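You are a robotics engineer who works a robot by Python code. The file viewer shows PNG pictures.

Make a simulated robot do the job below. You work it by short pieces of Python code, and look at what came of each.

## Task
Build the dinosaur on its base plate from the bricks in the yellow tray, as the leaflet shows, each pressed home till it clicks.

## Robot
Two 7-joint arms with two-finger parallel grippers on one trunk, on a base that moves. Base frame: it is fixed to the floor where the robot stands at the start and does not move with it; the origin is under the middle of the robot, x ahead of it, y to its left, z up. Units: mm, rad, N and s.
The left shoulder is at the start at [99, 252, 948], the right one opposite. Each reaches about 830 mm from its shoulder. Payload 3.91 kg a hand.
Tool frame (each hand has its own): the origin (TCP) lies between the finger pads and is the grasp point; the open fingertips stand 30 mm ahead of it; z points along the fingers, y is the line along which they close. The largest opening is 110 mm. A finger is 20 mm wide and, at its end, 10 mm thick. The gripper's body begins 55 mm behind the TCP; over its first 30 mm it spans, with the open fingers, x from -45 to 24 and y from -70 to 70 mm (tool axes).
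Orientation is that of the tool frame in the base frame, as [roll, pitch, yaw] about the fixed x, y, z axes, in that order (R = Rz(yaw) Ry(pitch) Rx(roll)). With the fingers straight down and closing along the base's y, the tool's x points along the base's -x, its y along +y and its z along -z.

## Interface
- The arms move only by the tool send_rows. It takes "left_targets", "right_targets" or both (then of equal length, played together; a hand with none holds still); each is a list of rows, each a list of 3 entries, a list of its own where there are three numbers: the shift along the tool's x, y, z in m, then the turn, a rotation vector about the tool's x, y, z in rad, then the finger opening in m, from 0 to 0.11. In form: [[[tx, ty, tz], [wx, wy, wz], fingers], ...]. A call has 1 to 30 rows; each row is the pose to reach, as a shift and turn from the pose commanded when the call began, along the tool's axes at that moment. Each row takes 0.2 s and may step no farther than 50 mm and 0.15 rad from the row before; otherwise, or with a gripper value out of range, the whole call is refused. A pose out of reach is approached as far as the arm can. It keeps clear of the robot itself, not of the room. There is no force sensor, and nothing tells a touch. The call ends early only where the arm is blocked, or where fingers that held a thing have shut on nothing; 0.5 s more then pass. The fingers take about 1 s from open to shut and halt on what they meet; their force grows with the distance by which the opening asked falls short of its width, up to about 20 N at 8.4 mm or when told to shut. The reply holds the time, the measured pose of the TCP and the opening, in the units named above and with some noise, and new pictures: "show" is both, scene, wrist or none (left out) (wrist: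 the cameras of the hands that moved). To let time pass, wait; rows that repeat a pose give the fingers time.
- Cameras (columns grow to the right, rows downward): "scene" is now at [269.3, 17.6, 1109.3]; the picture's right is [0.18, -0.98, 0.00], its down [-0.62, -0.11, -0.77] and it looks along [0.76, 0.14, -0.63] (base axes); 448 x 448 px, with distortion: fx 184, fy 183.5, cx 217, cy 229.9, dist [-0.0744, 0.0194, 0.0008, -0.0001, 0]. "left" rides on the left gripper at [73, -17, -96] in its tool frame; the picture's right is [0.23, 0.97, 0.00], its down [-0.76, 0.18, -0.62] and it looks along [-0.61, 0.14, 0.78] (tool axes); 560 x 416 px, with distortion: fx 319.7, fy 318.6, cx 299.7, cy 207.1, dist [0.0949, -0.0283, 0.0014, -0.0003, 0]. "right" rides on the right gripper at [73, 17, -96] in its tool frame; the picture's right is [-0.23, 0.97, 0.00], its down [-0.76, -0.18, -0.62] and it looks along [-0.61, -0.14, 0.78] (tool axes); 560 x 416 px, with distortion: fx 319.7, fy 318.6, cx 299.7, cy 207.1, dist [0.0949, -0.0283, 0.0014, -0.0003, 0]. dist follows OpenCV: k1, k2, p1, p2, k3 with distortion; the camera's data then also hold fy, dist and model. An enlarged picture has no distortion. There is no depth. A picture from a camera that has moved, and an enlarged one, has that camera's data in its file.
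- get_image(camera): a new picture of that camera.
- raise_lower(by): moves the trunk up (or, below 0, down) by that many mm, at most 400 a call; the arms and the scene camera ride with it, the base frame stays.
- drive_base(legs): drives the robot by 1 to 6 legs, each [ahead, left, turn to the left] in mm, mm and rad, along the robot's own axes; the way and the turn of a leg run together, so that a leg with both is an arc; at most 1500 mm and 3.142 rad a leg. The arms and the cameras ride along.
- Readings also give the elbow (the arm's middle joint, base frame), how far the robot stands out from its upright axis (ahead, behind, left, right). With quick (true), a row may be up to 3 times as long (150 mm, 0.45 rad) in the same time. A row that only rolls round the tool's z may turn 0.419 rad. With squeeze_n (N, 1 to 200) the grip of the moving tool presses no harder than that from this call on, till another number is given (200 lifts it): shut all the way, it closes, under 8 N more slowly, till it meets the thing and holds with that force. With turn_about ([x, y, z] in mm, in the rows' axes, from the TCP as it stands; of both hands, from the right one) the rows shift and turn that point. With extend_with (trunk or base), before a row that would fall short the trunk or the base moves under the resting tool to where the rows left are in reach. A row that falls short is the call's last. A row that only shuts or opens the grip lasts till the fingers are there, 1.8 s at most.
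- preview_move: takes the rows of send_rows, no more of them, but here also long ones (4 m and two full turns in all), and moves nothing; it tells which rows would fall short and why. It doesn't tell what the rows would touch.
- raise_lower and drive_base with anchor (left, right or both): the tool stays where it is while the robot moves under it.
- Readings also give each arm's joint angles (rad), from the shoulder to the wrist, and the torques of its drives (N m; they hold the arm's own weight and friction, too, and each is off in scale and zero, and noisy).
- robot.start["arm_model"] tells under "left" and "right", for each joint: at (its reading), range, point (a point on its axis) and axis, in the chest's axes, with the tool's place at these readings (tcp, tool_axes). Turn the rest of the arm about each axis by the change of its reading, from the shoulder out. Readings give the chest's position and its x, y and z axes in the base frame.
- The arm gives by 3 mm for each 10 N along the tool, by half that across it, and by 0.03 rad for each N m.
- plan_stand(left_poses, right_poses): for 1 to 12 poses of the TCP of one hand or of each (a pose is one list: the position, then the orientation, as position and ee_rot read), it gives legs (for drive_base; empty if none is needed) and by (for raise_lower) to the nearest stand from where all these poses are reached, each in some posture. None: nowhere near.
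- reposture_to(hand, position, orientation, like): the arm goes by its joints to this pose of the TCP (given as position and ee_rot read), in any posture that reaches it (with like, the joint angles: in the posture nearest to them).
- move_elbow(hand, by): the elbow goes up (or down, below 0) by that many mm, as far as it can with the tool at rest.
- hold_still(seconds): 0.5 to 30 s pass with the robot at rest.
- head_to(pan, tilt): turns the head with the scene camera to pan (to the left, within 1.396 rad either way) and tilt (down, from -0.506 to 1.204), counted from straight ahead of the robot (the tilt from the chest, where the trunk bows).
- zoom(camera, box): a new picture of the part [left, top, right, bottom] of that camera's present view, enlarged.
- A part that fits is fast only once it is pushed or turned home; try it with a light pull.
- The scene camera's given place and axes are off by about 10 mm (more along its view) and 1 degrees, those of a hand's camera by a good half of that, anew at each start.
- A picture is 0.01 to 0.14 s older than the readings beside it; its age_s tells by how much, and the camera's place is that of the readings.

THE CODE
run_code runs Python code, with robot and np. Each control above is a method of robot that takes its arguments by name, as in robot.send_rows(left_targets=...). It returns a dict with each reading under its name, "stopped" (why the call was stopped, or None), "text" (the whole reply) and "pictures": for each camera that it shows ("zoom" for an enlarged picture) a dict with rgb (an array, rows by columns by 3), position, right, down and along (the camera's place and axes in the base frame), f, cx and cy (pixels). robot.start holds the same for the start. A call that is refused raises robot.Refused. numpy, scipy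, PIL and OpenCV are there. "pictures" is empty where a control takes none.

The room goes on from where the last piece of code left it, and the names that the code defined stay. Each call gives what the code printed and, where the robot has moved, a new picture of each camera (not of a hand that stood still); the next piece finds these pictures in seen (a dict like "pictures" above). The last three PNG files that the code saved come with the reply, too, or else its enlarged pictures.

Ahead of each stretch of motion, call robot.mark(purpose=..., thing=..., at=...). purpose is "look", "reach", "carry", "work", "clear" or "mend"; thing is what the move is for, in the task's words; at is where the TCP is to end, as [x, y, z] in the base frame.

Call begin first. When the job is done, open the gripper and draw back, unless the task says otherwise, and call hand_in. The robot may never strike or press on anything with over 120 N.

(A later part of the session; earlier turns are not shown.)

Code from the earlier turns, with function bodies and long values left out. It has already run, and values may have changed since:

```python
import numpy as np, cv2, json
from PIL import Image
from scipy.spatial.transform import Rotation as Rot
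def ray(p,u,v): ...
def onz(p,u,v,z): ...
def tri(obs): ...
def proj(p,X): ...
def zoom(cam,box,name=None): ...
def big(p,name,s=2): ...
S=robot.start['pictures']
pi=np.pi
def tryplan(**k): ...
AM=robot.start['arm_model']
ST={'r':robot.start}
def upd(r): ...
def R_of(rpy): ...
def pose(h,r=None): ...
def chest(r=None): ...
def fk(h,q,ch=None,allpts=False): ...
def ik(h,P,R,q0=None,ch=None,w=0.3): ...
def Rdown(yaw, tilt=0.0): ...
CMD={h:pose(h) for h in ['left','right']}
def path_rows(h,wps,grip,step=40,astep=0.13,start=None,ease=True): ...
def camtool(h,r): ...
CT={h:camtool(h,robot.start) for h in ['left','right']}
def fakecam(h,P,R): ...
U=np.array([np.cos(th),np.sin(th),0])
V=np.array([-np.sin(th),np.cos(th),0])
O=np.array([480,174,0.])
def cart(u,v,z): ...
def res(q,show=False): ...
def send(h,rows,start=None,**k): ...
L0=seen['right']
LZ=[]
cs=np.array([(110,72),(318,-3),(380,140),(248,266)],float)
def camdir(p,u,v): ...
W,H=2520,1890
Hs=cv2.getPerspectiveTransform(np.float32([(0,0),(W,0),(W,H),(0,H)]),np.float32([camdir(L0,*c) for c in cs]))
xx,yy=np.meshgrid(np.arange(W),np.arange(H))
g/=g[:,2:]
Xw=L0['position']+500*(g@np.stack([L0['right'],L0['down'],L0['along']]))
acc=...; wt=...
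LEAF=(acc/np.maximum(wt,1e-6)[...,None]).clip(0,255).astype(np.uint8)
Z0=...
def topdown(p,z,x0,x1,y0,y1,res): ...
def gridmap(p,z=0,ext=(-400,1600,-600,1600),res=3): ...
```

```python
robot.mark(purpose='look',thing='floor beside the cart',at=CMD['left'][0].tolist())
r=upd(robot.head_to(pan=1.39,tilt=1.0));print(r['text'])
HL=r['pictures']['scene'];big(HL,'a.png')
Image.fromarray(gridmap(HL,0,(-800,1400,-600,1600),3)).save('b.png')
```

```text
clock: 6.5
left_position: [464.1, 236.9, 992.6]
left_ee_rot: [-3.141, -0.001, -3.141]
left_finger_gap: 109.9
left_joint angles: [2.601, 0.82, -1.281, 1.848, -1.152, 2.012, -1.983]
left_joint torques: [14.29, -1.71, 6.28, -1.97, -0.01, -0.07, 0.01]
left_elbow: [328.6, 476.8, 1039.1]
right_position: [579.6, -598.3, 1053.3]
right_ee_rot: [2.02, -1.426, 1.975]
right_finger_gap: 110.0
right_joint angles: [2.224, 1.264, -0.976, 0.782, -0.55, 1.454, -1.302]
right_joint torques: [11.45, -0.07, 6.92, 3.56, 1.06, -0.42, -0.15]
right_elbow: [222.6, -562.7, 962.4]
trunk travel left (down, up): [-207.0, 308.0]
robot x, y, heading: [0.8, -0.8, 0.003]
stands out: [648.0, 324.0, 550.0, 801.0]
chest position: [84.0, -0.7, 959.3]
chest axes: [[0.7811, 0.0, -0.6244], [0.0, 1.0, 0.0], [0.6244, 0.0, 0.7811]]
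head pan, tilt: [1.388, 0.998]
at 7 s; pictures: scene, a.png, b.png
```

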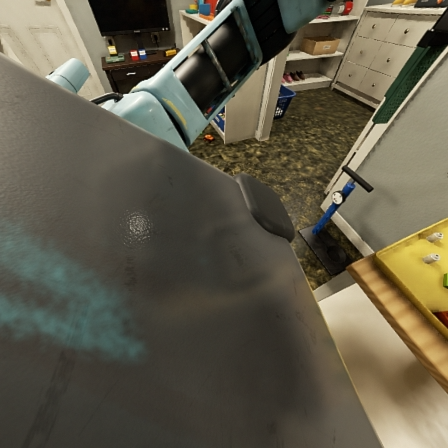

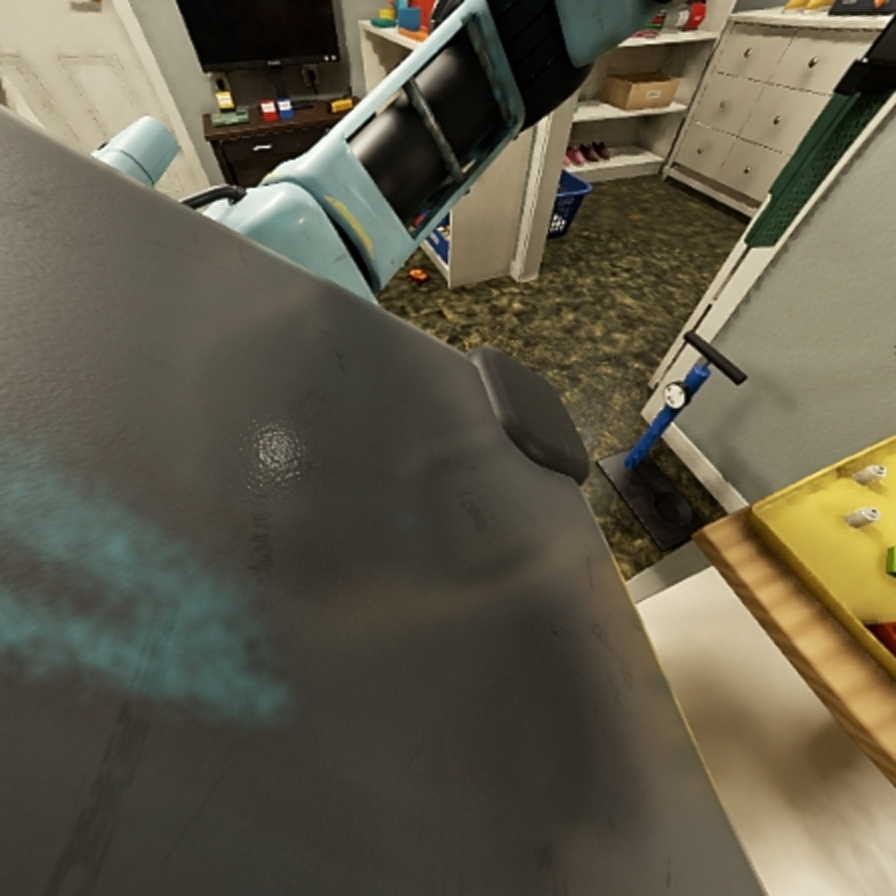

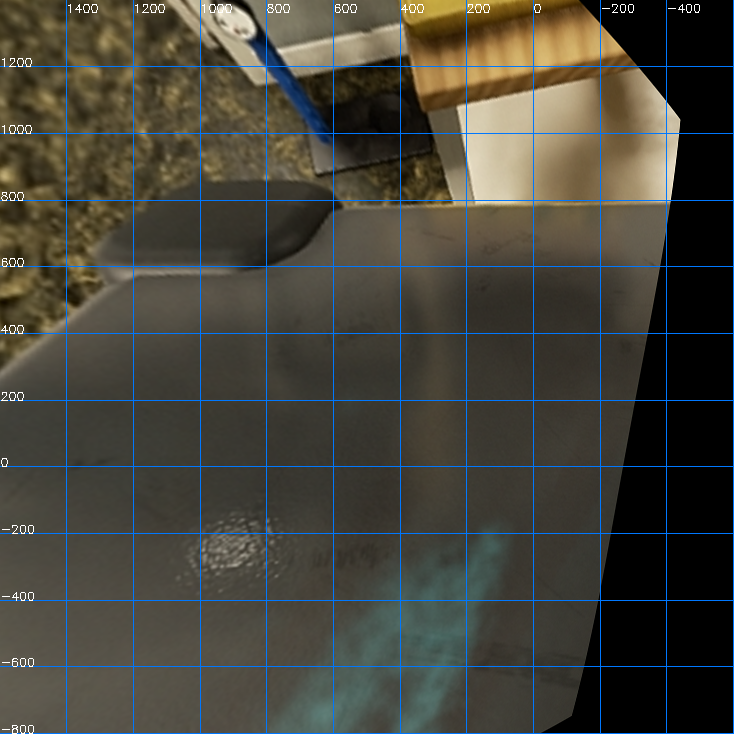

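```python
zt=748
raw=dict(gA=(0,232,89),gslope=(0,407,83),gB=(1,302,55),limeA=(0,257,186),long=(1,162,180),eye1=(0,53,204),eye2=(0,110,285),lslope=(0,279,266),limeB=(0,397,287),red=(1,280,298),orange=(2,321,243),gC=(3,358,237),spare=(3,171,228))
B0={k:onz(Z0[i],u,v,zt) for k,(i,u,v) in raw.items()}
def uvz(P): return np.array([(P-O)@U,(P-O)@V,P[2]])
for k in B0: print(k,B0[k],uvz(B0[k]))
pc=[onz(Z0[4],u,v,733) for u,v in [(143,240),(258,246),(155,165),(254,169)]];print(pc)
PLc=np.mean(pc,0);print(PLc,uvz(PLc),np.arctan2(*(pc[2]+pc[3]-pc[0]-pc[1])[1::-1]))
def chest_at(x,y,hd,dz=0,fw=84,pitch=0.674):
    Rz=Rot.from_euler('z',hd).as_matrix()
    return np.array([x,y,0])+Rz@np.array([fw,0,959.5+dz]),Rz@Rot.from_euler('y',pitch).as_matrix()
for h,u0,v0,hd in [('left',165,320,-1.38),('left',165,320,-1.6),('left',165,320,-1.15),('left',165,320,-1.8),('right',165,330,0.19),('right',165,330,-0.1),('right',165,330,-0.4)]:
    c=cart(u0,v0,0);ch=chest_at(c[0],c[1],hd)
    sh=ch[0]+ch[1]@np.array(AM[h]['point'][1])
    print(h,hd,c[:2],'sh',uvz(sh),'plate',[round(np.linalg.norm((PLc+[d,0,0]-sh)[:2])) for d in (-56,56)],{k:round(np.linalg.norm((B0[k]-sh)[:2])) for k in B0})
for ps in [[[1120,25,780,pi,0,0],[600,-80,760,pi,0,pi/2]],[[1200,25,780,pi,0,0],[600,-80,760,pi,0,pi/2]],[[1260,25,780,pi,0,0],[600,-80,760,pi,0,pi/2]],[[1330,25,780,pi,0,0],[700,100,760,pi,0,pi/2]],[[1100,-120,780,pi,0,0],[700,500,760,pi,0,pi/2]],[[1100,-190,780,pi,0,0],[700,500,760,pi,0,pi/2]]]:
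    tryplan(left_poses=ps)
```

```text
gA [819.349 121.305 748.   ] [ 323.29  -115.836  748.   ]
gslope [843.563  24.263 748.   ] [ 328.742 -215.705  748.   ]
gB [896.363 -81.366 748.   ] [ 360.642 -329.404  748.   ]
limeA [733.021  92.28  748.   ] [ 233.034 -128.035  748.   ]
long [756.466  -4.08  748.   ] [ 237.859 -227.088  748.   ]
eye1 [700.231 189.522 748.   ] [219.199 -26.35  748.   ]
eye2 [647.602 145.965 748.   ] [159.291 -59.183 748.   ]
lslope [674.542  71.946 748.   ] [ 171.767 -136.958  748.   ]
limeB [669.968  16.749 748.   ] [ 156.851 -190.299  748.   ]
red [676.418 -60.667 748.   ] [ 148.565 -267.539  748.   ]
orange [576.386  39.812 748.   ] [  69.309 -149.977  748.   ]
gC [620.311 -90.908 748.   ] [  87.756 -286.64   748.   ]
spare [611.323 -14.135 748.   ] [  93.429 -209.551  748.   ]
[array([1041.138,   64.109,  733.   ]), array([1046.554,  -18.452,  733.   ]), array([1179.14 ,   67.375,  733.   ]), array([1185.581,  -12.712,  733.   ])]
[1113.103   25.08   733.   ] [ 593.585 -265.807  733.   ] 0.03249303328138244
left -1.38 [581.596 519.403] sh [417.079 220.574 947.018] plate [491, 548] {'gA': 349, 'gslope': 445, 'gB': 553, 'limeA': 394, 'long': 482, 'eye1': 316, 'eye2': 380, 'lslope': 434, 'limeB': 486, 'red': 557, 'orange': 508, 'gC': 605, 'spare': 538}
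left -1.6 [581.596 519.403] sh [389.306 167.959 947.018] plate [449, 514] {'gA': 291, 'gslope': 388, 'gB': 498, 'limeA': 335, 'long': 423, 'eye1': 258, 'eye2': 323, 'lslope': 375, 'limeB': 427, 'red': 498, 'orange': 451, 'gC': 546, 'spare': 480}
left -1.15 [581.596 519.403] sh [433.108 280.661 947.018] plate [546, 597] {'gA': 411, 'gslope': 507, 'gB': 614, 'limeA': 455, 'long': 544, 'eye1': 374, 'eye2': 436, 'lslope': 493, 'limeB': 546, 'red': 618, 'orange': 564, 'gC': 664, 'spare': 596}
left -1.8 [581.596 519.403] sh [354.629 126.427 947.018] plate [424, 499] {'gA': 244, 'gslope': 343, 'gB': 456, 'limeA': 282, 'long': 372, 'eye1': 204, 'eye2': 269, 'lslope': 321, 'limeB': 373, 'red': 445, 'orange': 397, 'gC': 492, 'spare': 426}
right 0.19 [579.707 529.223] sh [264.627  78.    947.018] plate [431, 522] {'gA': 203, 'gslope': 301, 'gB': 419, 'limeA': 208, 'long': 306, 'eye1': 114, 'eye2': 173, 'lslope': 234, 'limeB': 289, 'red': 365, 'orange': 300, 'gC': 405, 'spare': 335}
right -0.1 [579.707 529.223] sh [188.407  60.034 947.018] plate [471, 570] {'gA': 222, 'gslope': 309, 'gB': 426, 'limeA': 193, 'long': 291, 'eye1': 92, 'eye2': 123, 'lslope': 198, 'limeB': 252, 'red': 330, 'orange': 241, 'gC': 361, 'spare': 286}
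right -0.4 [579.707 529.223] sh [107.581  65.175 947.018] plate [537, 640] {'gA': 282, 'gslope': 357, 'gB': 469, 'limeA': 230, 'long': 320, 'eye1': 144, 'eye2': 135, 'lslope': 212, 'limeB': 260, 'red': 335, 'orange': 219, 'gC': 352, 'spare': 275}
legs: [[825.0, -675.0, 0.0]]
by: 0.0
legs: [[825.0, -675.0, 0.0]]
by: 0.0
legs: [[900.0, -675.0, 0.0]]
by: 0.0
legs: [[975.0, -675.0, 0.0], [0.0, 0.0, 0.262]]
by: 0.0
legs: [[225.0, -75.0, 0.0], [0.0, 0.0, -1.047]]
by: -100.0
legs: None
by: None
at 7 s; pictures: scene
```

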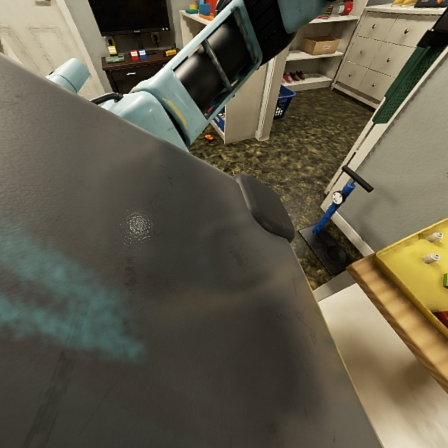

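```python
Pp,Rp=np.array([400,-310,930.]),Rdown(0.9,0.0)
print(ik('right',Pp,Rp,robot.start['right_joint angles']))
rows=path_rows('right',[(Pp,Rp)],110,step=35,astep=0.12)
t=robot.preview_move(right_targets=rows)['text'];print(len(rows),t)
P0,R0=CMD['right']
print([np.round(uvz(P0+R0@np.array(x[0])*1000+R0@Rot.from_rotvec(x[1]).apply([0,0,30]))) for x in rows[::3]])
if 'fall short' not in t:
    robot.mark(purpose='clear',thing='leaflet',at=Pp.tolist())
    r=send('right',rows)
    r=upd(robot.head_to(pan=0.45,tilt=0.6));print(r['text'])
```

```text
(array([ 2.366,  1.148, -1.101,  2.174, -1.173,  2.007, -2.914]), np.float64(0.00025292407862432365))
26 every row is in reach
[array([ -30., -745., 1048.]), array([ -50., -704., 1031.]), array([ -70., -665., 1014.]), array([ -90., -628.,  995.]), array([-109., -594.,  976.]), array([-126., -561.,  957.]), array([-142., -530.,  938.]), array([-155., -500.,  921.]), array([-167., -470.,  905.])]
clock: 13.8
left_position: [464.1, 236.9, 992.6]
left_ee_rot: [-3.141, -0.001, -3.141]
left_finger_gap: 109.9
left_joint angles: [2.595, 0.822, -1.283, 1.85, -1.154, 2.009, -1.983]
left_joint torques: [14.46, -2.12, 7.32, -2.08, -0.02, -0.05, 0.05]
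left_elbow: [328.7, 475.4, 1040.4]
right_position: [399.0, -310.7, 929.6]
right_ee_rot: [3.139, 0.003, -2.246]
right_finger_gap: 110.0
right_joint angles: [2.52, 1.182, -1.29, 2.18, -1.155, 1.934, -2.948]
right_joint torques: [10.43, -3.58, 7.92, -1.81, 0.12, 0.03, -0.15]
right_elbow: [245.9, -549.9, 997.2]
trunk travel left (down, up): [-207.0, 308.0]
robot x, y, heading: [0.8, -0.8, 0.003]
stands out: [512.0, 324.0, 550.0, 620.0]
chest position: [84.0, -0.2, 961.3]
chest axes: [[0.7821, 0.0, -0.6231], [0.0, 1.0, 0.0], [0.6231, 0.0, 0.7821]]
head pan, tilt: [0.45, 0.6]
at 14 s; pictures: scene, right
```

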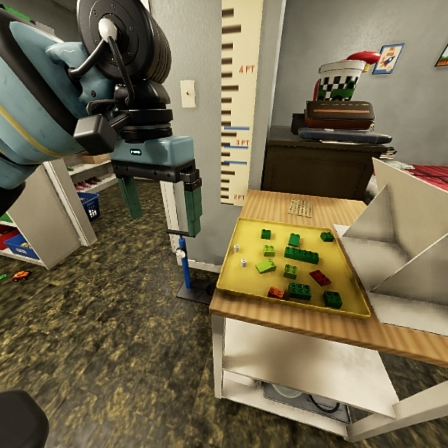

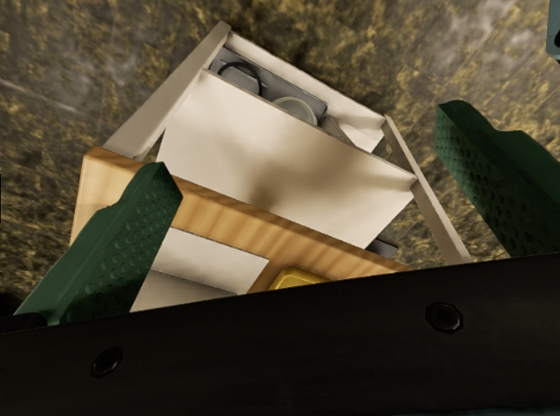

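```python
p=seen['right']
z=zoom('right',[440,0,560,90],'a.png')
for uv in [(548,28),(548,55),(559,62),(555,0)]: print([onz(p,*uv,zz) for zz in (50,150,250,350)])
Image.fromarray(np.hstack([gridmap(seen['scene'],0,(-800,1400,-600,1600),3),gridmap(p,0,(-800,1400,-600,1600),3)])).save('b.png')
def leg(a,b):
    d=Rot.from_euler('z',-a[2]).apply([b[0]-a[0],b[1]-a[1],0])[:2];t=b[2]-a[2]
    if abs(t)<1e-6: return [d[0],d[1],0.]
    Vm=np.array([[np.sin(t),-(1-np.cos(t))],[1-np.cos(t),np.sin(t)]])/t
    return [*np.linalg.solve(Vm,d).tolist(),t]
def along_leg(a,l,s):
    t=l[2]*s
    Vm=np.eye(2) if abs(t)<1e-6 else np.array([[np.sin(t),-(1-np.cos(t))],[1-np.cos(t),np.sin(t)]])/t
    d=Rot.from_euler('z',a[2]).apply([*(Vm@np.array(l[:2])*s),0]);return np.array([a[0]+d[0],a[1]+d[1],a[2]+t])
A=np.array(ST['r']['robot x, y, heading']);Bp=np.r_[cart(-200,420,0)[:2],-1.25];Cp=np.r_[cart(100,370,0)[:2],-1.55]
legs=[leg(A,Bp),leg(Bp,Cp)];print(legs)
for a,l in zip([A,Bp],legs):
    for s_ in np.linspace(0,1,6):
        b=along_leg(a,l,s_);T=lambda x,y:np.round(uvz(np.r_[b[:2],0]+Rot.from_euler('z',b[2]).apply([x,y,0]))[:2])
        print(b,T(0,0),'Lhand',T(464,237),'Lelb',T(329,477),'Rhand',T(400,-310))
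```

```text
[array([ 81.982, 263.625,  50.   ]), array([108.479, 199.934, 150.   ]), array([134.976, 136.243, 250.   ]), array([161.473,  72.552, 350.   ])]
[array([112.893, 329.093,  50.   ]), array([136.22 , 258.686, 150.   ]), array([159.546, 188.28 , 250.   ]), array([182.872, 117.873, 350.   ])]
[array([103.953, 370.532,  50.   ]), array([128.196, 295.875, 150.   ]), array([152.439, 221.218, 250.   ]), array([176.683, 146.561, 350.   ])]
[array([ 42.892, 215.474,  50.   ]), array([ 73.399, 156.722, 150.   ]), array([103.905,  97.97 , 250.   ]), array([134.412,  39.218, 350.   ])]
[[-166.30009470581572, 603.6071309325889, np.float64(-1.253)], [44.396331934240976, 302.0361712950325, np.float64(-0.30000000000000004)]]
[ 0.8   -0.8    0.003] [-504.  -81.] Lhand [-4. 65.] Lelb [-92. 326.] Rhand [-168. -460.]
[-17.436 122.753  -0.248] [-498.   44.] Lhand [23. 62.] Lelb [  2. 336.] Rhand [-267. -407.]
[ -4.464 246.97   -0.498] [-462.  163.] Lhand [47. 51.] Lelb [ 95. 323.] Rhand [-350. -330.]
[ 38.908 364.089  -0.749] [-397.  270.] Lhand [68. 36.] Lelb [182. 286.] Rhand [-411. -236.]
[109.968 466.795  -0.999] [-308.  357.] Lhand [85. 15.] Lelb [257. 230.] Rhand [-447. -129.]
[204.278 548.67   -1.25 ] [-200.  420.] Lhand [95. -9.] Lelb [316. 156.] Rhand [-455.  -17.]
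[204.278 548.67   -1.25 ] [-200.  420.] Lhand [95. -9.] Lelb [316. 156.] Rhand [-455.  -17.]
[264.686 557.482  -1.31 ] [-139.  417.] Lhand [130. -29.] Lelb [360. 123.] Rhand [-420.   -4.]
[325.514 562.656  -1.37 ] [-78. 411.] Lhand [164. -51.] Lelb [402.  87.] Rhand [-384.    8.]
[386.542 564.173  -1.43 ] [-18. 401.] Lhand [196. -74.] Lelb [442.  49.] Rhand [-347.   17.]
[447.552 562.027  -1.49 ] [ 41. 387.] Lhand [ 226. -100.] Lelb [480.   8.] Rhand [-310.   23.]
[508.323 556.227  -1.55 ] [100. 370.] Lhand [ 255. -127.] Lelb [515. -35.] Rhand [-273.   28.]
at 14 s; pictures: a.png, b.png
```

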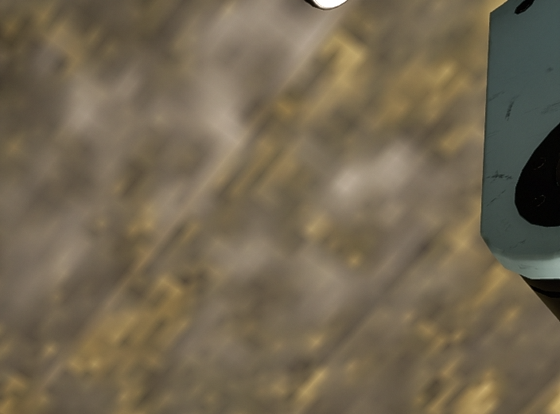

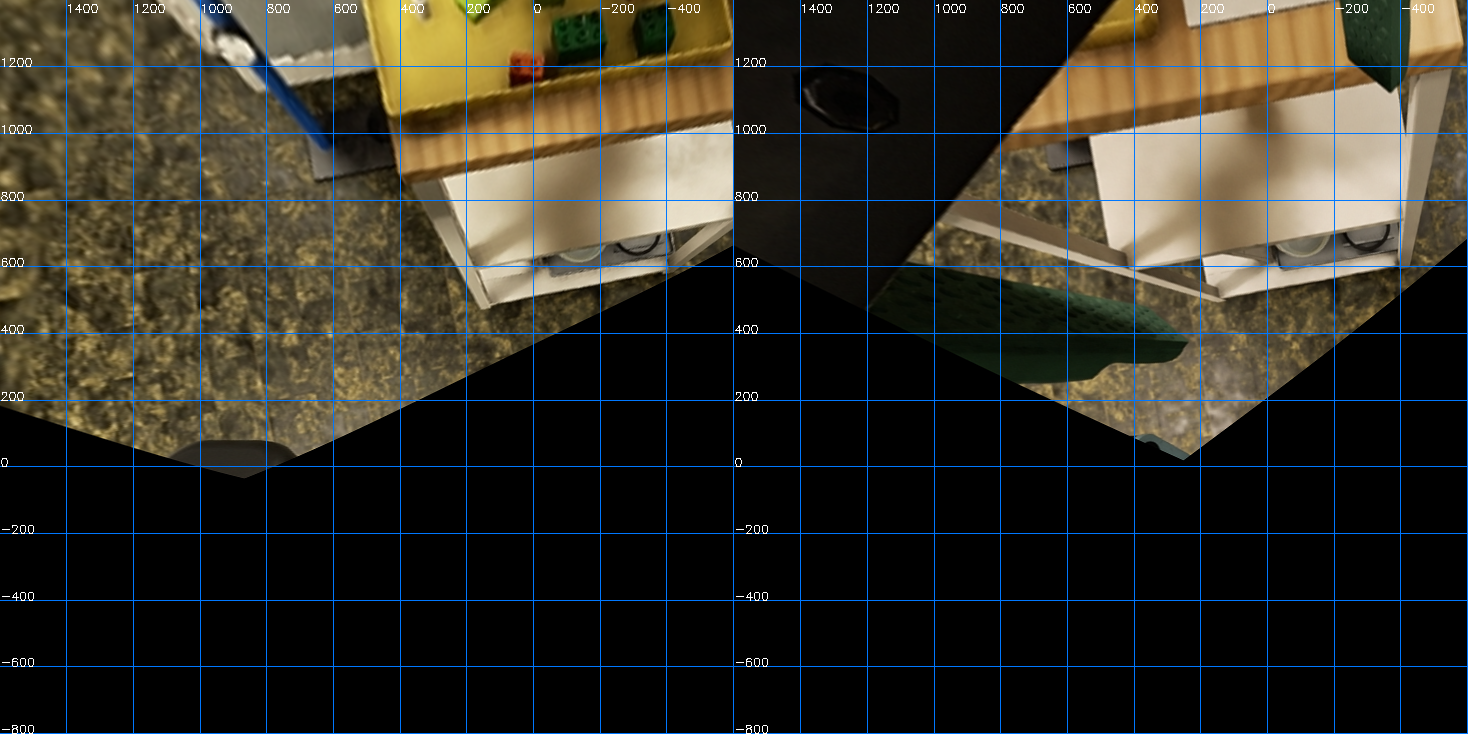

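```python
Bp=np.r_[cart(-220,370,0)[:2],-1.25];Cp=np.r_[cart(110,315,0)[:2],-1.55]
legs=[[float(x) for x in leg(A,Bp)],[float(x) for x in leg(Bp,Cp)]]
tcp=np.r_[Cp[:2],992]+Rot.from_euler('z',Cp[2]).apply([464,237,0])
robot.mark(purpose='reach',thing='bricks in the yellow tray',at=tcp.tolist())
r=upd(robot.drive_base(legs=legs));print(r['text'],Cp)
CMD={h:pose(h) for h in ['left','right']}
```

```text
clock: 22.4
left_position: [775.8, 58.1, 993.7]
left_ee_rot: [-3.141, 0.001, 1.613]
left_finger_gap: 109.9
left_joint angles: [2.595, 0.822, -1.283, 1.85, -1.155, 2.009, -1.983]
left_joint torques: [14.56, -1.96, 6.96, -1.95, 0.0, -0.04, 0.01]
left_elbow: [1007.8, 201.7, 1041.1]
right_position: [226.7, 97.6, 929.0]
right_ee_rot: [3.139, 0.004, 2.511]
right_finger_gap: 110.0
right_joint angles: [2.52, 1.182, -1.29, 2.18, -1.155, 1.934, -2.948]
right_joint torques: [10.38, -2.82, 7.94, -1.89, 0.13, 0.06, -0.13]
right_elbow: [-18.2, 243.4, 999.3]
trunk travel left (down, up): [-207.0, 307.0]
robot x, y, heading: [517.5, 509.5, -1.53]
stands out: [512.0, 324.0, 550.0, 620.0]
chest position: [521.9, 425.3, 961.5]
chest axes: [[0.034, -0.7813, -0.6232], [0.999, 0.0437, -0.0002], [0.0274, -0.6226, 0.7821]]
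head pan, tilt: [0.45, 0.6]
cut short: leg 1 [528.53  504.106  -1.55 ]
at 22 s; pictures: scene, right, left
```

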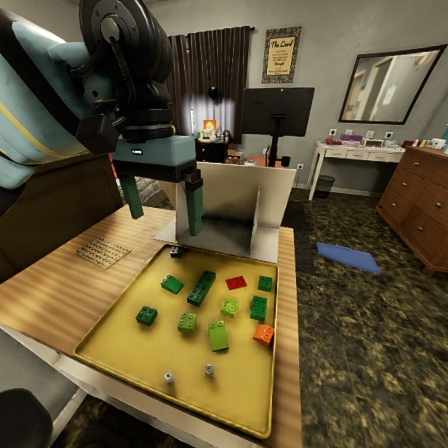

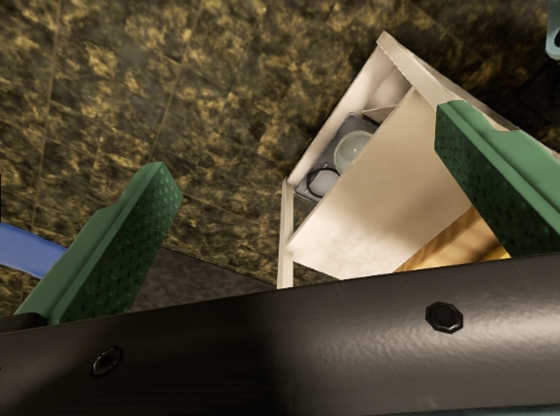

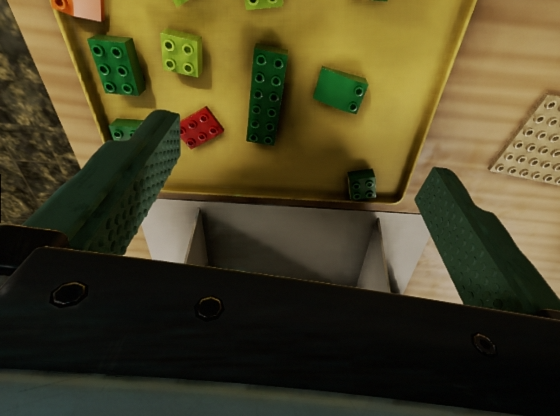

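```python
print({k:v for k,v in r.items() if k not in('pictures','text')})
s1=seen['scene'];l1=seen['left']
for k,(uv,uv2) in dict(limeB=((230,305),(181,52)),gslope=((168,279),(356,99)),long=((201,285),(265,98)),gB=((175,249),(364,187)),red=((236,282),(198,128))).items():
    print(k,B0[k],onz(s1,*uv,748),onz(l1,*uv2,748),tri([(s1,*uv),(l1,*uv2)]))
zoom('right',[400,0,560,130],'a.png');zoom('scene',[0,280,168,448],'b.png')
Image.fromarray(gridmap(seen['right'],0,(-200,1400,-400,1200),2)).save('c.png')
```

```text
{'stopped': None, 'clock': 22.4, 'left_position': [775.8, 58.1, 993.7], 'left_ee_rot': [-3.141, 0.001, 1.613], 'left_finger_gap': 109.9, 'left_joint angles': [2.595, 0.822, -1.283, 1.85, -1.155, 2.009, -1.983], 'left_joint torques': [14.56, -1.96, 6.96, -1.95, 0.0, -0.04, 0.01], 'left_elbow': [1007.8, 201.7, 1041.1], 'right_position': [226.7, 97.6, 929.0], 'right_ee_rot': [3.139, 0.004, 2.511], 'right_finger_gap': 110.0, 'right_joint angles': [2.52, 1.182, -1.29, 2.18, -1.155, 1.934, -2.948], 'right_joint torques': [10.38, -2.82, 7.94, -1.89, 0.13, 0.06, -0.13], 'right_elbow': [-18.2, 243.4, 999.3], 'trunk travel left (down, up)': [-207.0, 307.0], 'robot x, y, heading': [517.5, 509.5, -1.53], 'stands out': [512.0, 324.0, 550.0, 620.0], 'chest position': [521.9, 425.3, 961.5], 'chest axes': [[0.034, -0.7813, -0.6232], [0.999, 0.0437, -0.0002], [0.0274, -0.6226, 0.7821]], 'head pan, tilt': [0.45, 0.6], 'cut short': 'leg 1'}
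limeB [669.968  16.749 748.   ] [662.953  20.19  748.   ] [666.836  20.85  748.   ] (array([664.727,  18.02 , 742.478]), [np.float64(1.1800905590598298), np.float64(1.1800905590599167)])
gslope [843.563  24.263 748.   ] [835.657  28.212 748.   ] [846.522  25.601 748.   ] (array([851.016,  17.769, 727.481]), [np.float64(1.8792569614837453), np.float64(1.8792569614837398)])
long [756.466  -4.08  748.   ] [750.465   3.441 748.   ] [753.004   0.518 748.   ] (array([753.241,  -1.277, 741.752]), [np.float64(0.5925869697764711), np.float64(0.5925869697765218)])
gB [896.363 -81.366 748.   ] [895.938 -75.44  748.   ] [899.869 -78.021 748.   ] (array([903.696, -83.355, 739.034]), [np.float64(0.1028227431986193), np.float64(0.10282274319872739)])
red [676.418 -60.667 748.   ] [677.413 -46.577 748.   ] [687.573 -53.769 748.   ] (array([683.457, -65.049, 725.656]), [np.float64(0.6596879674554057), np.float64(0.659687967455576)])
at 22 s; pictures: a.png, b.png, c.png
```

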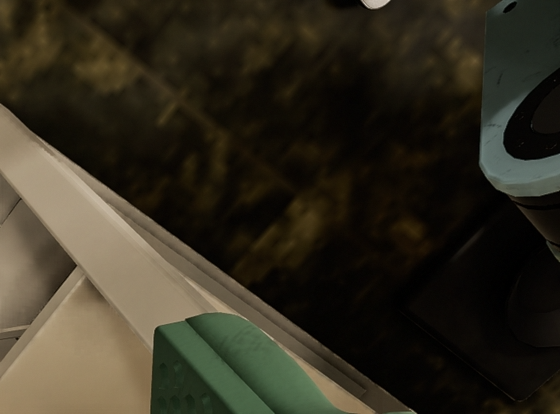

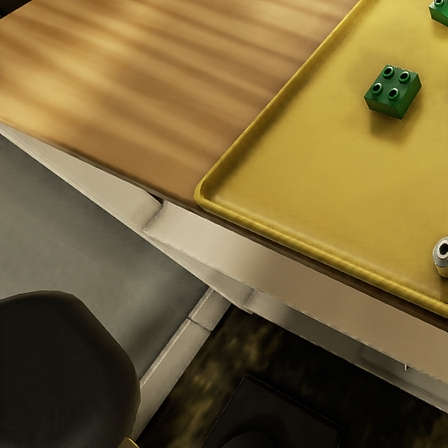

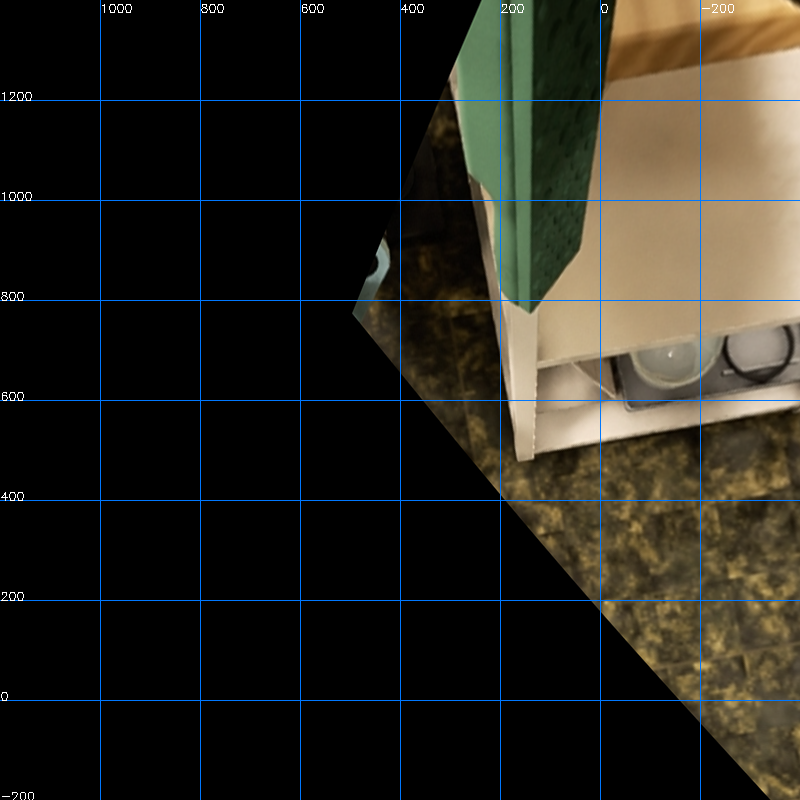

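```python
def ct(h,p):
    P,R=pose(h);return R.T@(p['position']-P),Rot.from_matrix(CT[h][1].T@R.T@np.stack([p['right'],p['down'],p['along']],1)).as_rotvec()
print(CT['left'][0],ct('left',seen['left']),CT['right'][0],ct('right',seen['right']))
for i in range(3):
    g=robot.get_image(camera='left');print(g['text'],g['pictures']['left']['position'],g['pictures']['left']['along'].tolist())
def zoom_at(cam,full,X,size):
    u,v=proj(full,X)[0];hh,ww=full['rgb'].shape[:2];sx=size*ww/hh/2;sy=size/2
    u=np.clip(u,sx,ww-sx);v=np.clip(v,sy,hh-sy)
    p=zoom(cam,[u-sx,v-sy,u+sx,v+sy]);p['cam']=cam;p['tool']=pose('left');return p
names=['gA','gB','gC','long','limeA','limeB','gslope','orange','red','lslope','eye1','eye2']
ZS={k:zoom_at('scene',s1,B0[k]-[0,0,8],72) for k in names+['spare']}
ZS['plate']=zoom_at('scene',s1,PLc,72)
def tile(ims,n):
    ims=list(ims)
    while len(ims)%n: ims.append(np.zeros_like(ims[0]))
    return np.vstack([np.hstack(ims[i:i+n]) for i in range(0,len(ims),n)])
Image.fromarray(tile([ZS[k]['rgb'][74:374,74:374] for k in names],4)).save('a.png')
big(ZS['plate'],'b.png')
ZL={k:zoom_at('left',l1,B0[k]-[0,0,8],70 if k!='long' else 120) for k in ['gB','long','limeB','gslope','spare']}
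ZL['plate']=zoom_at('left',l1,PLc-[50,0,0],110)
Image.fromarray(tile([p['rgb'] for p in ZL.values()],3)).save('c.png')
```

```text
[ 73.205 -16.413 -95.117] (array([ 71.494, -17.252, -95.661]), array([ 0.001, -0.   , -0.004])) [ 75.714  15.799 -95.285] (array([ 72.96 ,  15.917, -96.052]), array([-0.002, -0.002, -0.002]))
taken [ 755.6  128.9 1089.3] [0.1678, -0.5998, -0.7823]
taken [ 755.6  128.9 1089.3] [0.1678, -0.5998, -0.7823]
taken [ 755.6  128.9 1089.3] [0.1678, -0.5998, -0.7823]
at 22 s; pictures: a.png, b.png, c.png
```

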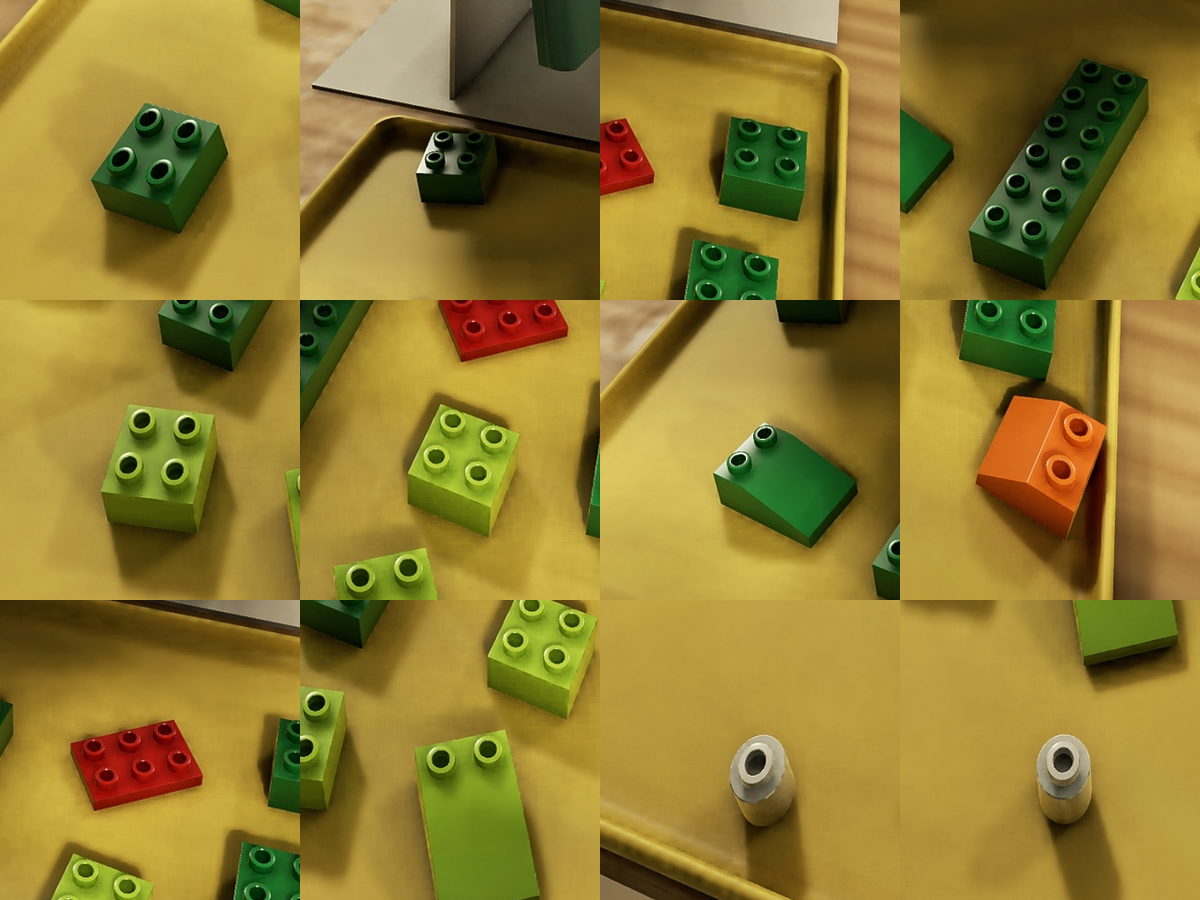

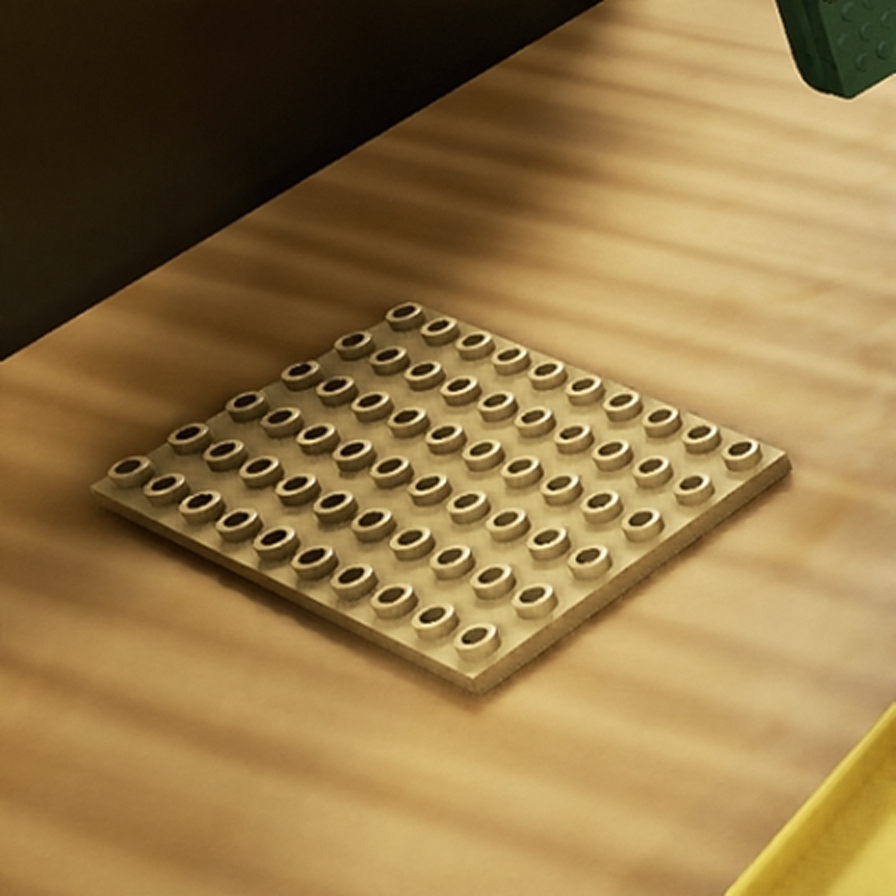

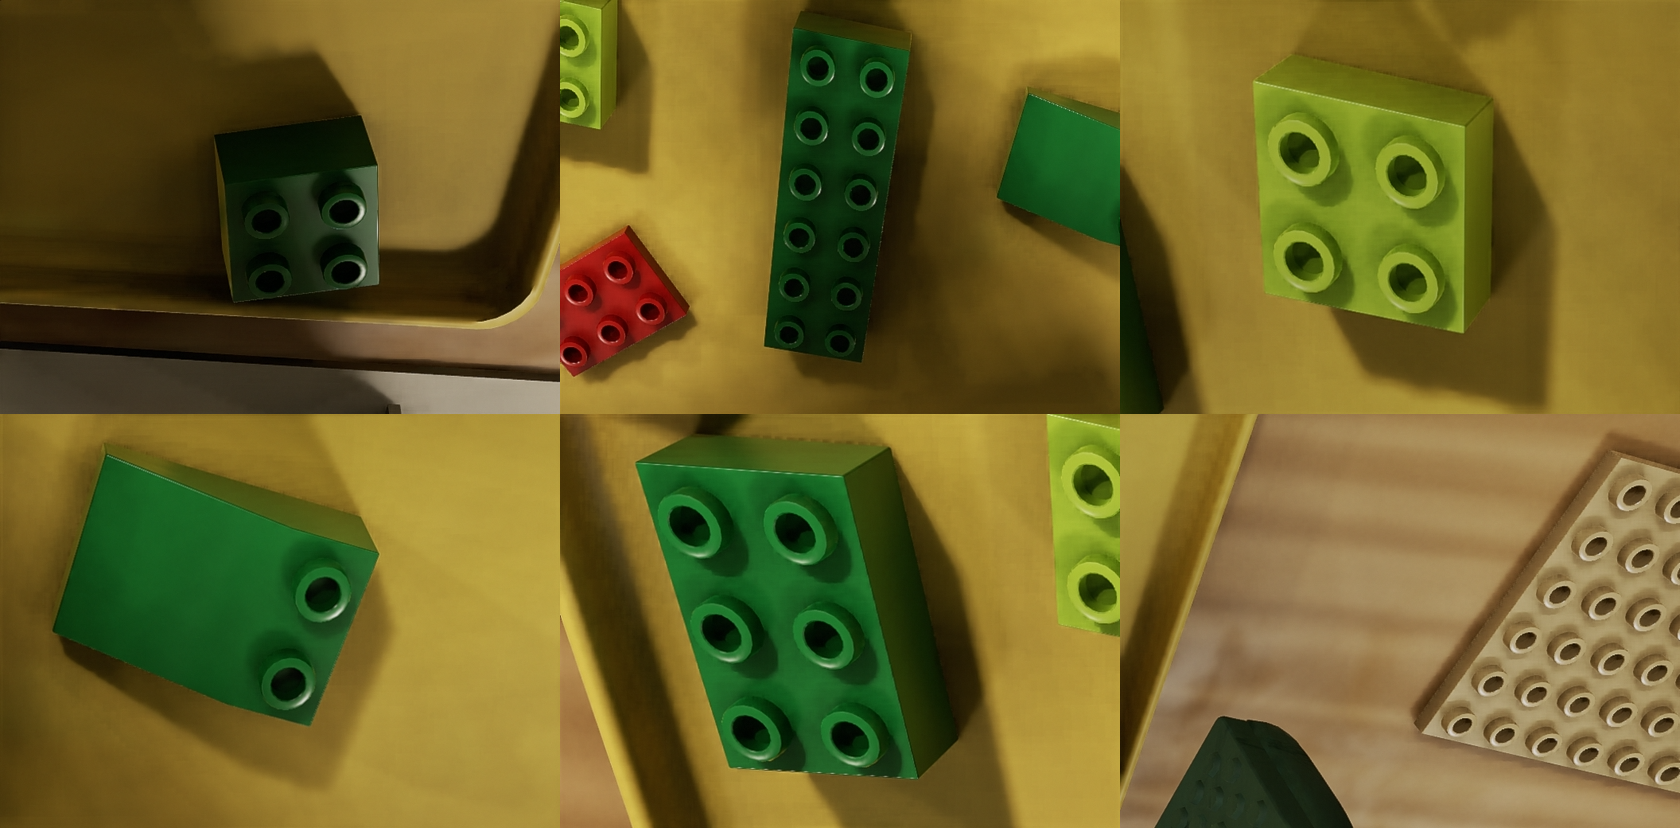

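```python
lib=r'''
import numpy as np, cv2
from scipy.spatial.transform import Rotation as Rot
from scipy.ndimage import map_coordinates, gaussian_filter
from scipy.optimize import least_squares
G=dict(ro=4.7,ri=3.0,hs=4.5,gap=0.1,lip=4.0,re=7.8,hp=6.4,hb=6.4)
def T4(P=(0,0,0),R=np.eye(3)):
    T=np.eye(4);T[:3,:3]=R;T[:3,3]=P;return T
def Tz(x,y,z,yaw):
    c,s=np.cos(yaw),np.sin(yaw);return np.array([[c,-s,0,x],[s,c,0,y],[0,0,1,z],[0,0,0,1.]])
def T6(v): return T4(v[:3],cv2.Rodrigues(np.array(v[3:6],float))[0])
def v6(T): return np.r_[T[:3,3],Rot.from_matrix(T[:3,:3]).as_rotvec()]
def inv(T): return T4(-T[:3,:3].T@T[:3,3],T[:3,:3].T)
def ap(T,X): return np.asarray(X,float)@T[:3,:3].T+T[:3,3]
def desc(T): return np.r_[T[:3,3],Rot.from_matrix(T[:3,:3]).as_euler('xyz')]
def camT(p): return T4(p['position'],Rot.from_matrix(np.stack([p['right'],p['down'],p['along']],1)).as_matrix())
def pj(p,Xc): return np.stack([p['f']*Xc[:,0]/Xc[:,2]+p['cx'],p.get('fy',p['f'])*Xc[:,1]/Xc[:,2]+p['cy']],1)
def cyl(cx,cy,r,z0,z1,n=14):
    a=np.arange(n)*2*np.pi/n;N=np.r_[np.c_[np.cos(a),np.sin(a),0*a],[[0,0,1],[0,0,-1]]]
    return N,np.r_[N[:n]@[cx,cy,0]+r*np.cos(np.pi/n),z1,-z0]
def box(lo,hi): return np.r_[np.eye(3),-np.eye(3)],np.r_[hi,-np.array(lo,float)]
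class M:
    # origin: middle of the underside; slopes have their studs at +x
    def __init__(s,nx,ny,h=19.2,slope=False,rnd=False):
        s.h=h;s.lines=[];s.circ=[];s.cyls=[];s.sol=[];s.nx=nx
        a=nx*8-G['gap'];b=ny*8-G['gap']
        if rnd:
            s.circ+=[(0,0,G['re'],h,40,3),(0,0,G['re'],0,40,4)];s.cyls.append((0,0,G['re'],0,h));s.sol.append(cyl(0,0,G['re'],0,h,32))
        else:
            pr=[(-a,0),(a,0),(a,h),(a-16+G['gap'],h),(-a,G['lip'])] if slope else [(-a,0),(a,0),(a,h),(-a,h)]
            N=[[0,1,0],[0,-1,0]];D=[b,b]
            for (x0,z0),(x1,z1) in zip(pr,pr[1:]+pr[:1]):
                n=np.array([z1-z0,0,x0-x1]);n=n/np.linalg.norm(n);N.append(n);D.append(n@[x0,0,z0])
                s.lines+=[((x0,y,z0),(x1,y,z1)) for y in(-b,b)]+[((x0,-b,z0),(x0,b,z0))]
            s.sol.append((np.array(N,float),np.array(D)))
        s.studs=[((i-(nx-1)/2)*16,(j-(ny-1)/2)*16) for i in range(nx) for j in range(ny) if not slope or i==nx-1]
        k=12 if nx==10 else 20
        for x,y in s.studs:
            s.circ+=[(x,y,G['ro'],h+G['hs'],k,1),(x,y,G['ri'],h+G['hs'],k,2)];s.sol.append(cyl(x,y,G['ro'],h,h+G['hs']))
    def samples(s,C):
        X=[];Tn=[];K=[]
        for a,b in s.lines:
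            a=np.array(a,float);b=np.array(b,float);L=np.linalg.norm(b-a);n=max(int(L/(2.5 if s.nx==10 else 1.2)),2)
            t=np.linspace(1/L,1-1/L,n)[:,None];X.append(a+t*(b-a));Tn.append(np.tile((b-a)/L,(n,1)));K+=[0]*n
        for x,y,r,z,n,kind in s.circ:
            a=np.arange(n)*2*np.pi/n+.1;X.append(np.c_[x+r*np.cos(a),y+r*np.sin(a),0*a+z]);Tn.append(np.c_[-np.sin(a),np.cos(a),0*a]);K+=[kind]*n
        for x,y,r,z0,z1 in s.cyls:
            d=np.hypot(C[0]-x,C[1]-y)
            if d>r*1.2:
                for sg in(-1,1):
                    a=np.arctan2(C[1]-y,C[0]-x)+sg*np.arccos(r/d);z=np.linspace(z0+1,z1-1,12)
                    X.append(np.c_[0*z+x+r*np.cos(a),0*z+y+r*np.sin(a),z]);Tn.append(np.tile([0,0,1.],(12,1)));K+=[5]*12
        return np.vstack(X),np.vstack(Tn),np.array(K)
def hidden(X,C,sols,shrink=0.06):
    hid=np.zeros(len(X),bool);d=C-X
    for N,D in sols:
        a=d@N.T;b=(D-shrink)-X@N.T
        with np.errstate(all='ignore'): t=b/a
        lo=np.where(a<0,t,0).max(1);hi=np.where(a>0,t,1).min(1)
        hid|=np.maximum(lo,0)<np.minimum(hi,1)
    return hid
def vis(p,m,Tco,occ=()):
    C=inv(Tco)[:3,3];X,Tn,K=m.samples(C)
    Xc=ap(Tco,X);uv=pj(p,Xc);h,w=p['rgb'].shape[:2]
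    ok=(uv[:,0]>4)&(uv[:,0]<w-5)&(uv[:,1]>4)&(uv[:,1]<h-5)&(Xc[:,2]>10)
    X,Tn,K,uv,Xc=X[ok],Tn[ok],K[ok],uv[ok],Xc[ok]
    ok=~hidden(X,C,m.sol)
    for sols,T in occ:
        Ti=inv(T);ok&=~hidden(ap(Ti,Xc),Ti[:3,3],sols,-0.35)
    X,Tn,K,uv=X[ok],Tn[ok],K[ok],uv[ok]
    t=pj(p,ap(Tco,X+0.01*Tn))-uv;t/=np.linalg.norm(t,axis=1,keepdims=True)+1e-12
    return X,Tn,K,uv,np.c_[t[:,1],-t[:,0]]
def grads(p,sg=0.9):
    key='g%g'%sg
    if key not in p:
        im=np.log(p['rgb'].astype(np.float32)+18)
        p[key]=(gaussian_filter(im,(sg,sg,0),order=(0,1,0)),gaussian_filter(im,(sg,sg,0),order=(1,0,0)))
    return p[key]
def coarse(p,m,Tco,occ=(),rad=40,st=2):
    X,Tn,K,uv,n=vis(p,m,Tco,occ)
    if len(X)<15: return -1,Tco
    if len(X)>500: i=np.random.default_rng(0).choice(len(X),500,False);uv=uv[i];n=n[i]
    gx,gy=grads(p,1.5);h,w=gx.shape[:2];o=np.arange(-rad,rad+1,st)
    sc=np.zeros((len(o),len(o)))
    for (u,v),(a,b) in zip(uv,n):
        iu=np.clip(int(round(u))+o,0,w-1);iv=np.clip(int(round(v))+o,0,h-1)
        A=gx[np.ix_(iv,iu)];B=gy[np.ix_(iv,iu)]
        gn=((A*a+B*b)**2).sum(2);gt=((A*b-B*a)**2).sum(2)
        sc+=(gn-gt)/(gn+gt+0.03**2)
    j,i=np.unravel_index(sc.argmax(),sc.shape)
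    T=Tco.copy();zc=ap(Tco,X.mean(0))[2];T[0,3]+=o[i]*zc/p['f'];T[1,3]+=o[j]*zc/p['f']
    return sc.max()/len(uv),T
def match(p,m,Tco,occ,win):
    X,Tn,K,uv,n=vis(p,m,Tco,occ)
    if len(X)<8: return None
    gx,gy=grads(p);o=np.arange(-win,win+.01,0.5);t=np.c_[-n[:,1],n[:,0]];g=0
    for k in(-1.2,0,1.2):
        q=(uv[:,None]+o[None,:,None]*n[:,None]+k*t[:,None]).astype(np.float32)
        g=g+cv2.remap(gx,q[...,0],q[...,1],cv2.INTER_CUBIC)*n[:,0,None,None]+cv2.remap(gy,q[...,0],q[...,1],cv2.INTER_CUBIC)*n[:,1,None,None]
    g=np.linalg.norm(g/3,axis=2)
    pk=np.zeros_like(g);pk[:,1:-1]=np.where((g[:,1:-1]>=g[:,:-2])&(g[:,1:-1]>g[:,2:]),g[:,1:-1],0)
    i=(np.sqrt(pk)*np.exp(-.5*(o/win*1.3)**2)).argmax(1);r=np.arange(len(i));ok=pk[r,i]>0.03
    i=np.clip(i,1,len(o)-2);a,b,c=g[r,i-1],g[r,i],g[r,i+1]
    off=o[i]+0.5*np.clip(0.5*(a-c)/(a-2*b+c-1e-9),-1,1)
    if ok.sum()<8: return None
    return dict(X=X[ok],Tn=Tn[ok],K=K[ok],n=n[ok],uv=(uv+off[:,None]*n)[ok],w=np.minimum(b[ok]/0.1,1)**.5,N=len(X),f=p['f'],cx=p['cx'],cy=p['cy'])
def resid(c,Tco,X=None): return ((pj(c,ap(Tco,c['X'] if X is None else X))-c['uv'])*c['n']).sum(1)*c['w']
def refine(p,m,Tco,occ=(),wins=(6,4,3,2.5,2),sig=(20,20,20,.03,.03,.5)):
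    T0=Tco;x=np.zeros(6)
    for win in wins:
        c=match(p,m,T0@T6(x),occ,win)
        if c is None: return Tco,None
        x=least_squares(lambda x:np.r_[resid(c,T0@T6(x)),x/np.array(sig)*.5],x,loss='cauchy',f_scale=max(win/4,.6),x_scale=[1,1,1,.02,.02,.02]).x
    T=T0@T6(x);e=np.abs(resid(c,T));c['q']=(int((e<1).sum()),c['N'],round(float(np.median(e)),2))
    return T,c
def draw(p,items,s=2,gamma=0.75):
    im=cv2.resize((255*(p['rgb']/255.)**gamma).astype(np.uint8),None,fx=s,fy=s,interpolation=cv2.INTER_CUBIC)
    for m,T,occ in items:
        for u,v in vis(p,m,T,occ)[3]: cv2.circle(im,(int(((u+.5)*s-.5)*8),int(((v+.5)*s-.5)*8)),7,(255,0,255),-1,cv2.LINE_AA,3)
    return im
'''
open('lib.py','w').write(lib);exec(lib)
def mkmodels():
    global MD
    b=M(2,2);MD=dict(gA=b,gB=b,gC=b,limeA=b,limeB=b,long=M(6,2),spare=M(3,2),gslope=M(3,2,slope=True),lslope=M(3,2,slope=True),orange=M(2,2,slope=True),red=M(3,2,G['hp']),eye1=M(1,1,rnd=True),eye2=M(1,1,rnd=True),plate=M(10,6,G['hb']))
mkmodels()
cen=dict(gA=(160,168),gB=(155,168),gC=(165,165),long=(160,172),limeA=(160,168),limeB=(163,170),gslope=(186,190),orange=(140,168),red=(137,165),lslope=(166,228),eye1=(161,181),eye2=(164,180))
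yaw0=dict(gA=.15,gB=.45,gC=.1,long=1.7,limeA=.3,limeB=.15,gslope=.1,orange=pi+.1,red=.85,lslope=-.95,eye1=0,eye2=0,plate=.03,spare=1.75)
import time;t0=time.time()
OBS=[];W0={};ims=[]
def find(p,k,Twc,T0,dy=np.arange(-.24,.25,.06),occ=(),rad=30):
    best=max((coarse(p,MD[k],inv(Twc)@T0@Tz(0,0,0,d),occ,rad) for d in dy),key=lambda a:a[0])
    return refine(p,MD[k],best[1],occ)
for k in names+['spare']:
    p=ZS[k]
    X=onz(p,cen[k][0]+74,cen[k][1]+74,730 if k!='red' else 725) if k in cen else B0[k]+[-5,5,0]
    T,c=find(p,k,camT(p),Tz(X[0],X[1],720,yaw0[k]),dy=[0] if 'eye' in k else np.arange(-.24,.25,.06),rad=20)
    W0[k]=camT(p)@T;print(k,desc(W0[k]),c['q']);OBS.append(dict(k=k,cam='scene1',Tc=camT(p),c=c,T=T))
    ims.append(draw(p,[(MD[k],T,())],1.5)[130:560,130:560])
Image.fromarray(tile(ims[:12],4)).save('a.png');print(time.time()-t0)
```

```text
gA [811.884 127.951 732.403   0.012   0.007   0.203] (343, 364, 0.24)
gB [888.329 -72.902 730.284   0.009   0.002   0.431] (325, 351, 0.19)
gC [611.715 -81.425 732.121  -0.006   0.002   0.217] (341, 355, 0.23)
long [746.528   4.326 733.606   0.008  -0.001   1.651] (800, 837, 0.2)
limeA [724.617  98.523 734.276   0.006   0.006   0.359] (348, 364, 0.19)
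limeB [661.865  24.512 734.142  -0.      0.012   0.067] (360, 364, 0.22)
gslope [817.491  33.581 734.504   0.016   0.033   0.014] (247, 324, 0.31)
orange [577.048  48.061 738.094   0.001  -0.      3.043] (257, 307, 0.45)
red [679.246 -52.064 734.374   0.006   0.005   0.77 ] (423, 443, 0.23)
lslope [654.955  92.529 736.493  -0.004   0.014  -0.87 ] (290, 329, 0.21)
eye1 [691.69  195.458 739.192   0.007   0.001  -0.003] (115, 125, 0.33)
eye2 [639.54  153.467 740.2     0.003   0.005  -0.002] (121, 125, 0.2)
spare [603.847  -5.104 734.487   0.007   0.002   1.782] (476, 483, 0.22)
7.074314594268799
at 22 s; pictures: a.png
```

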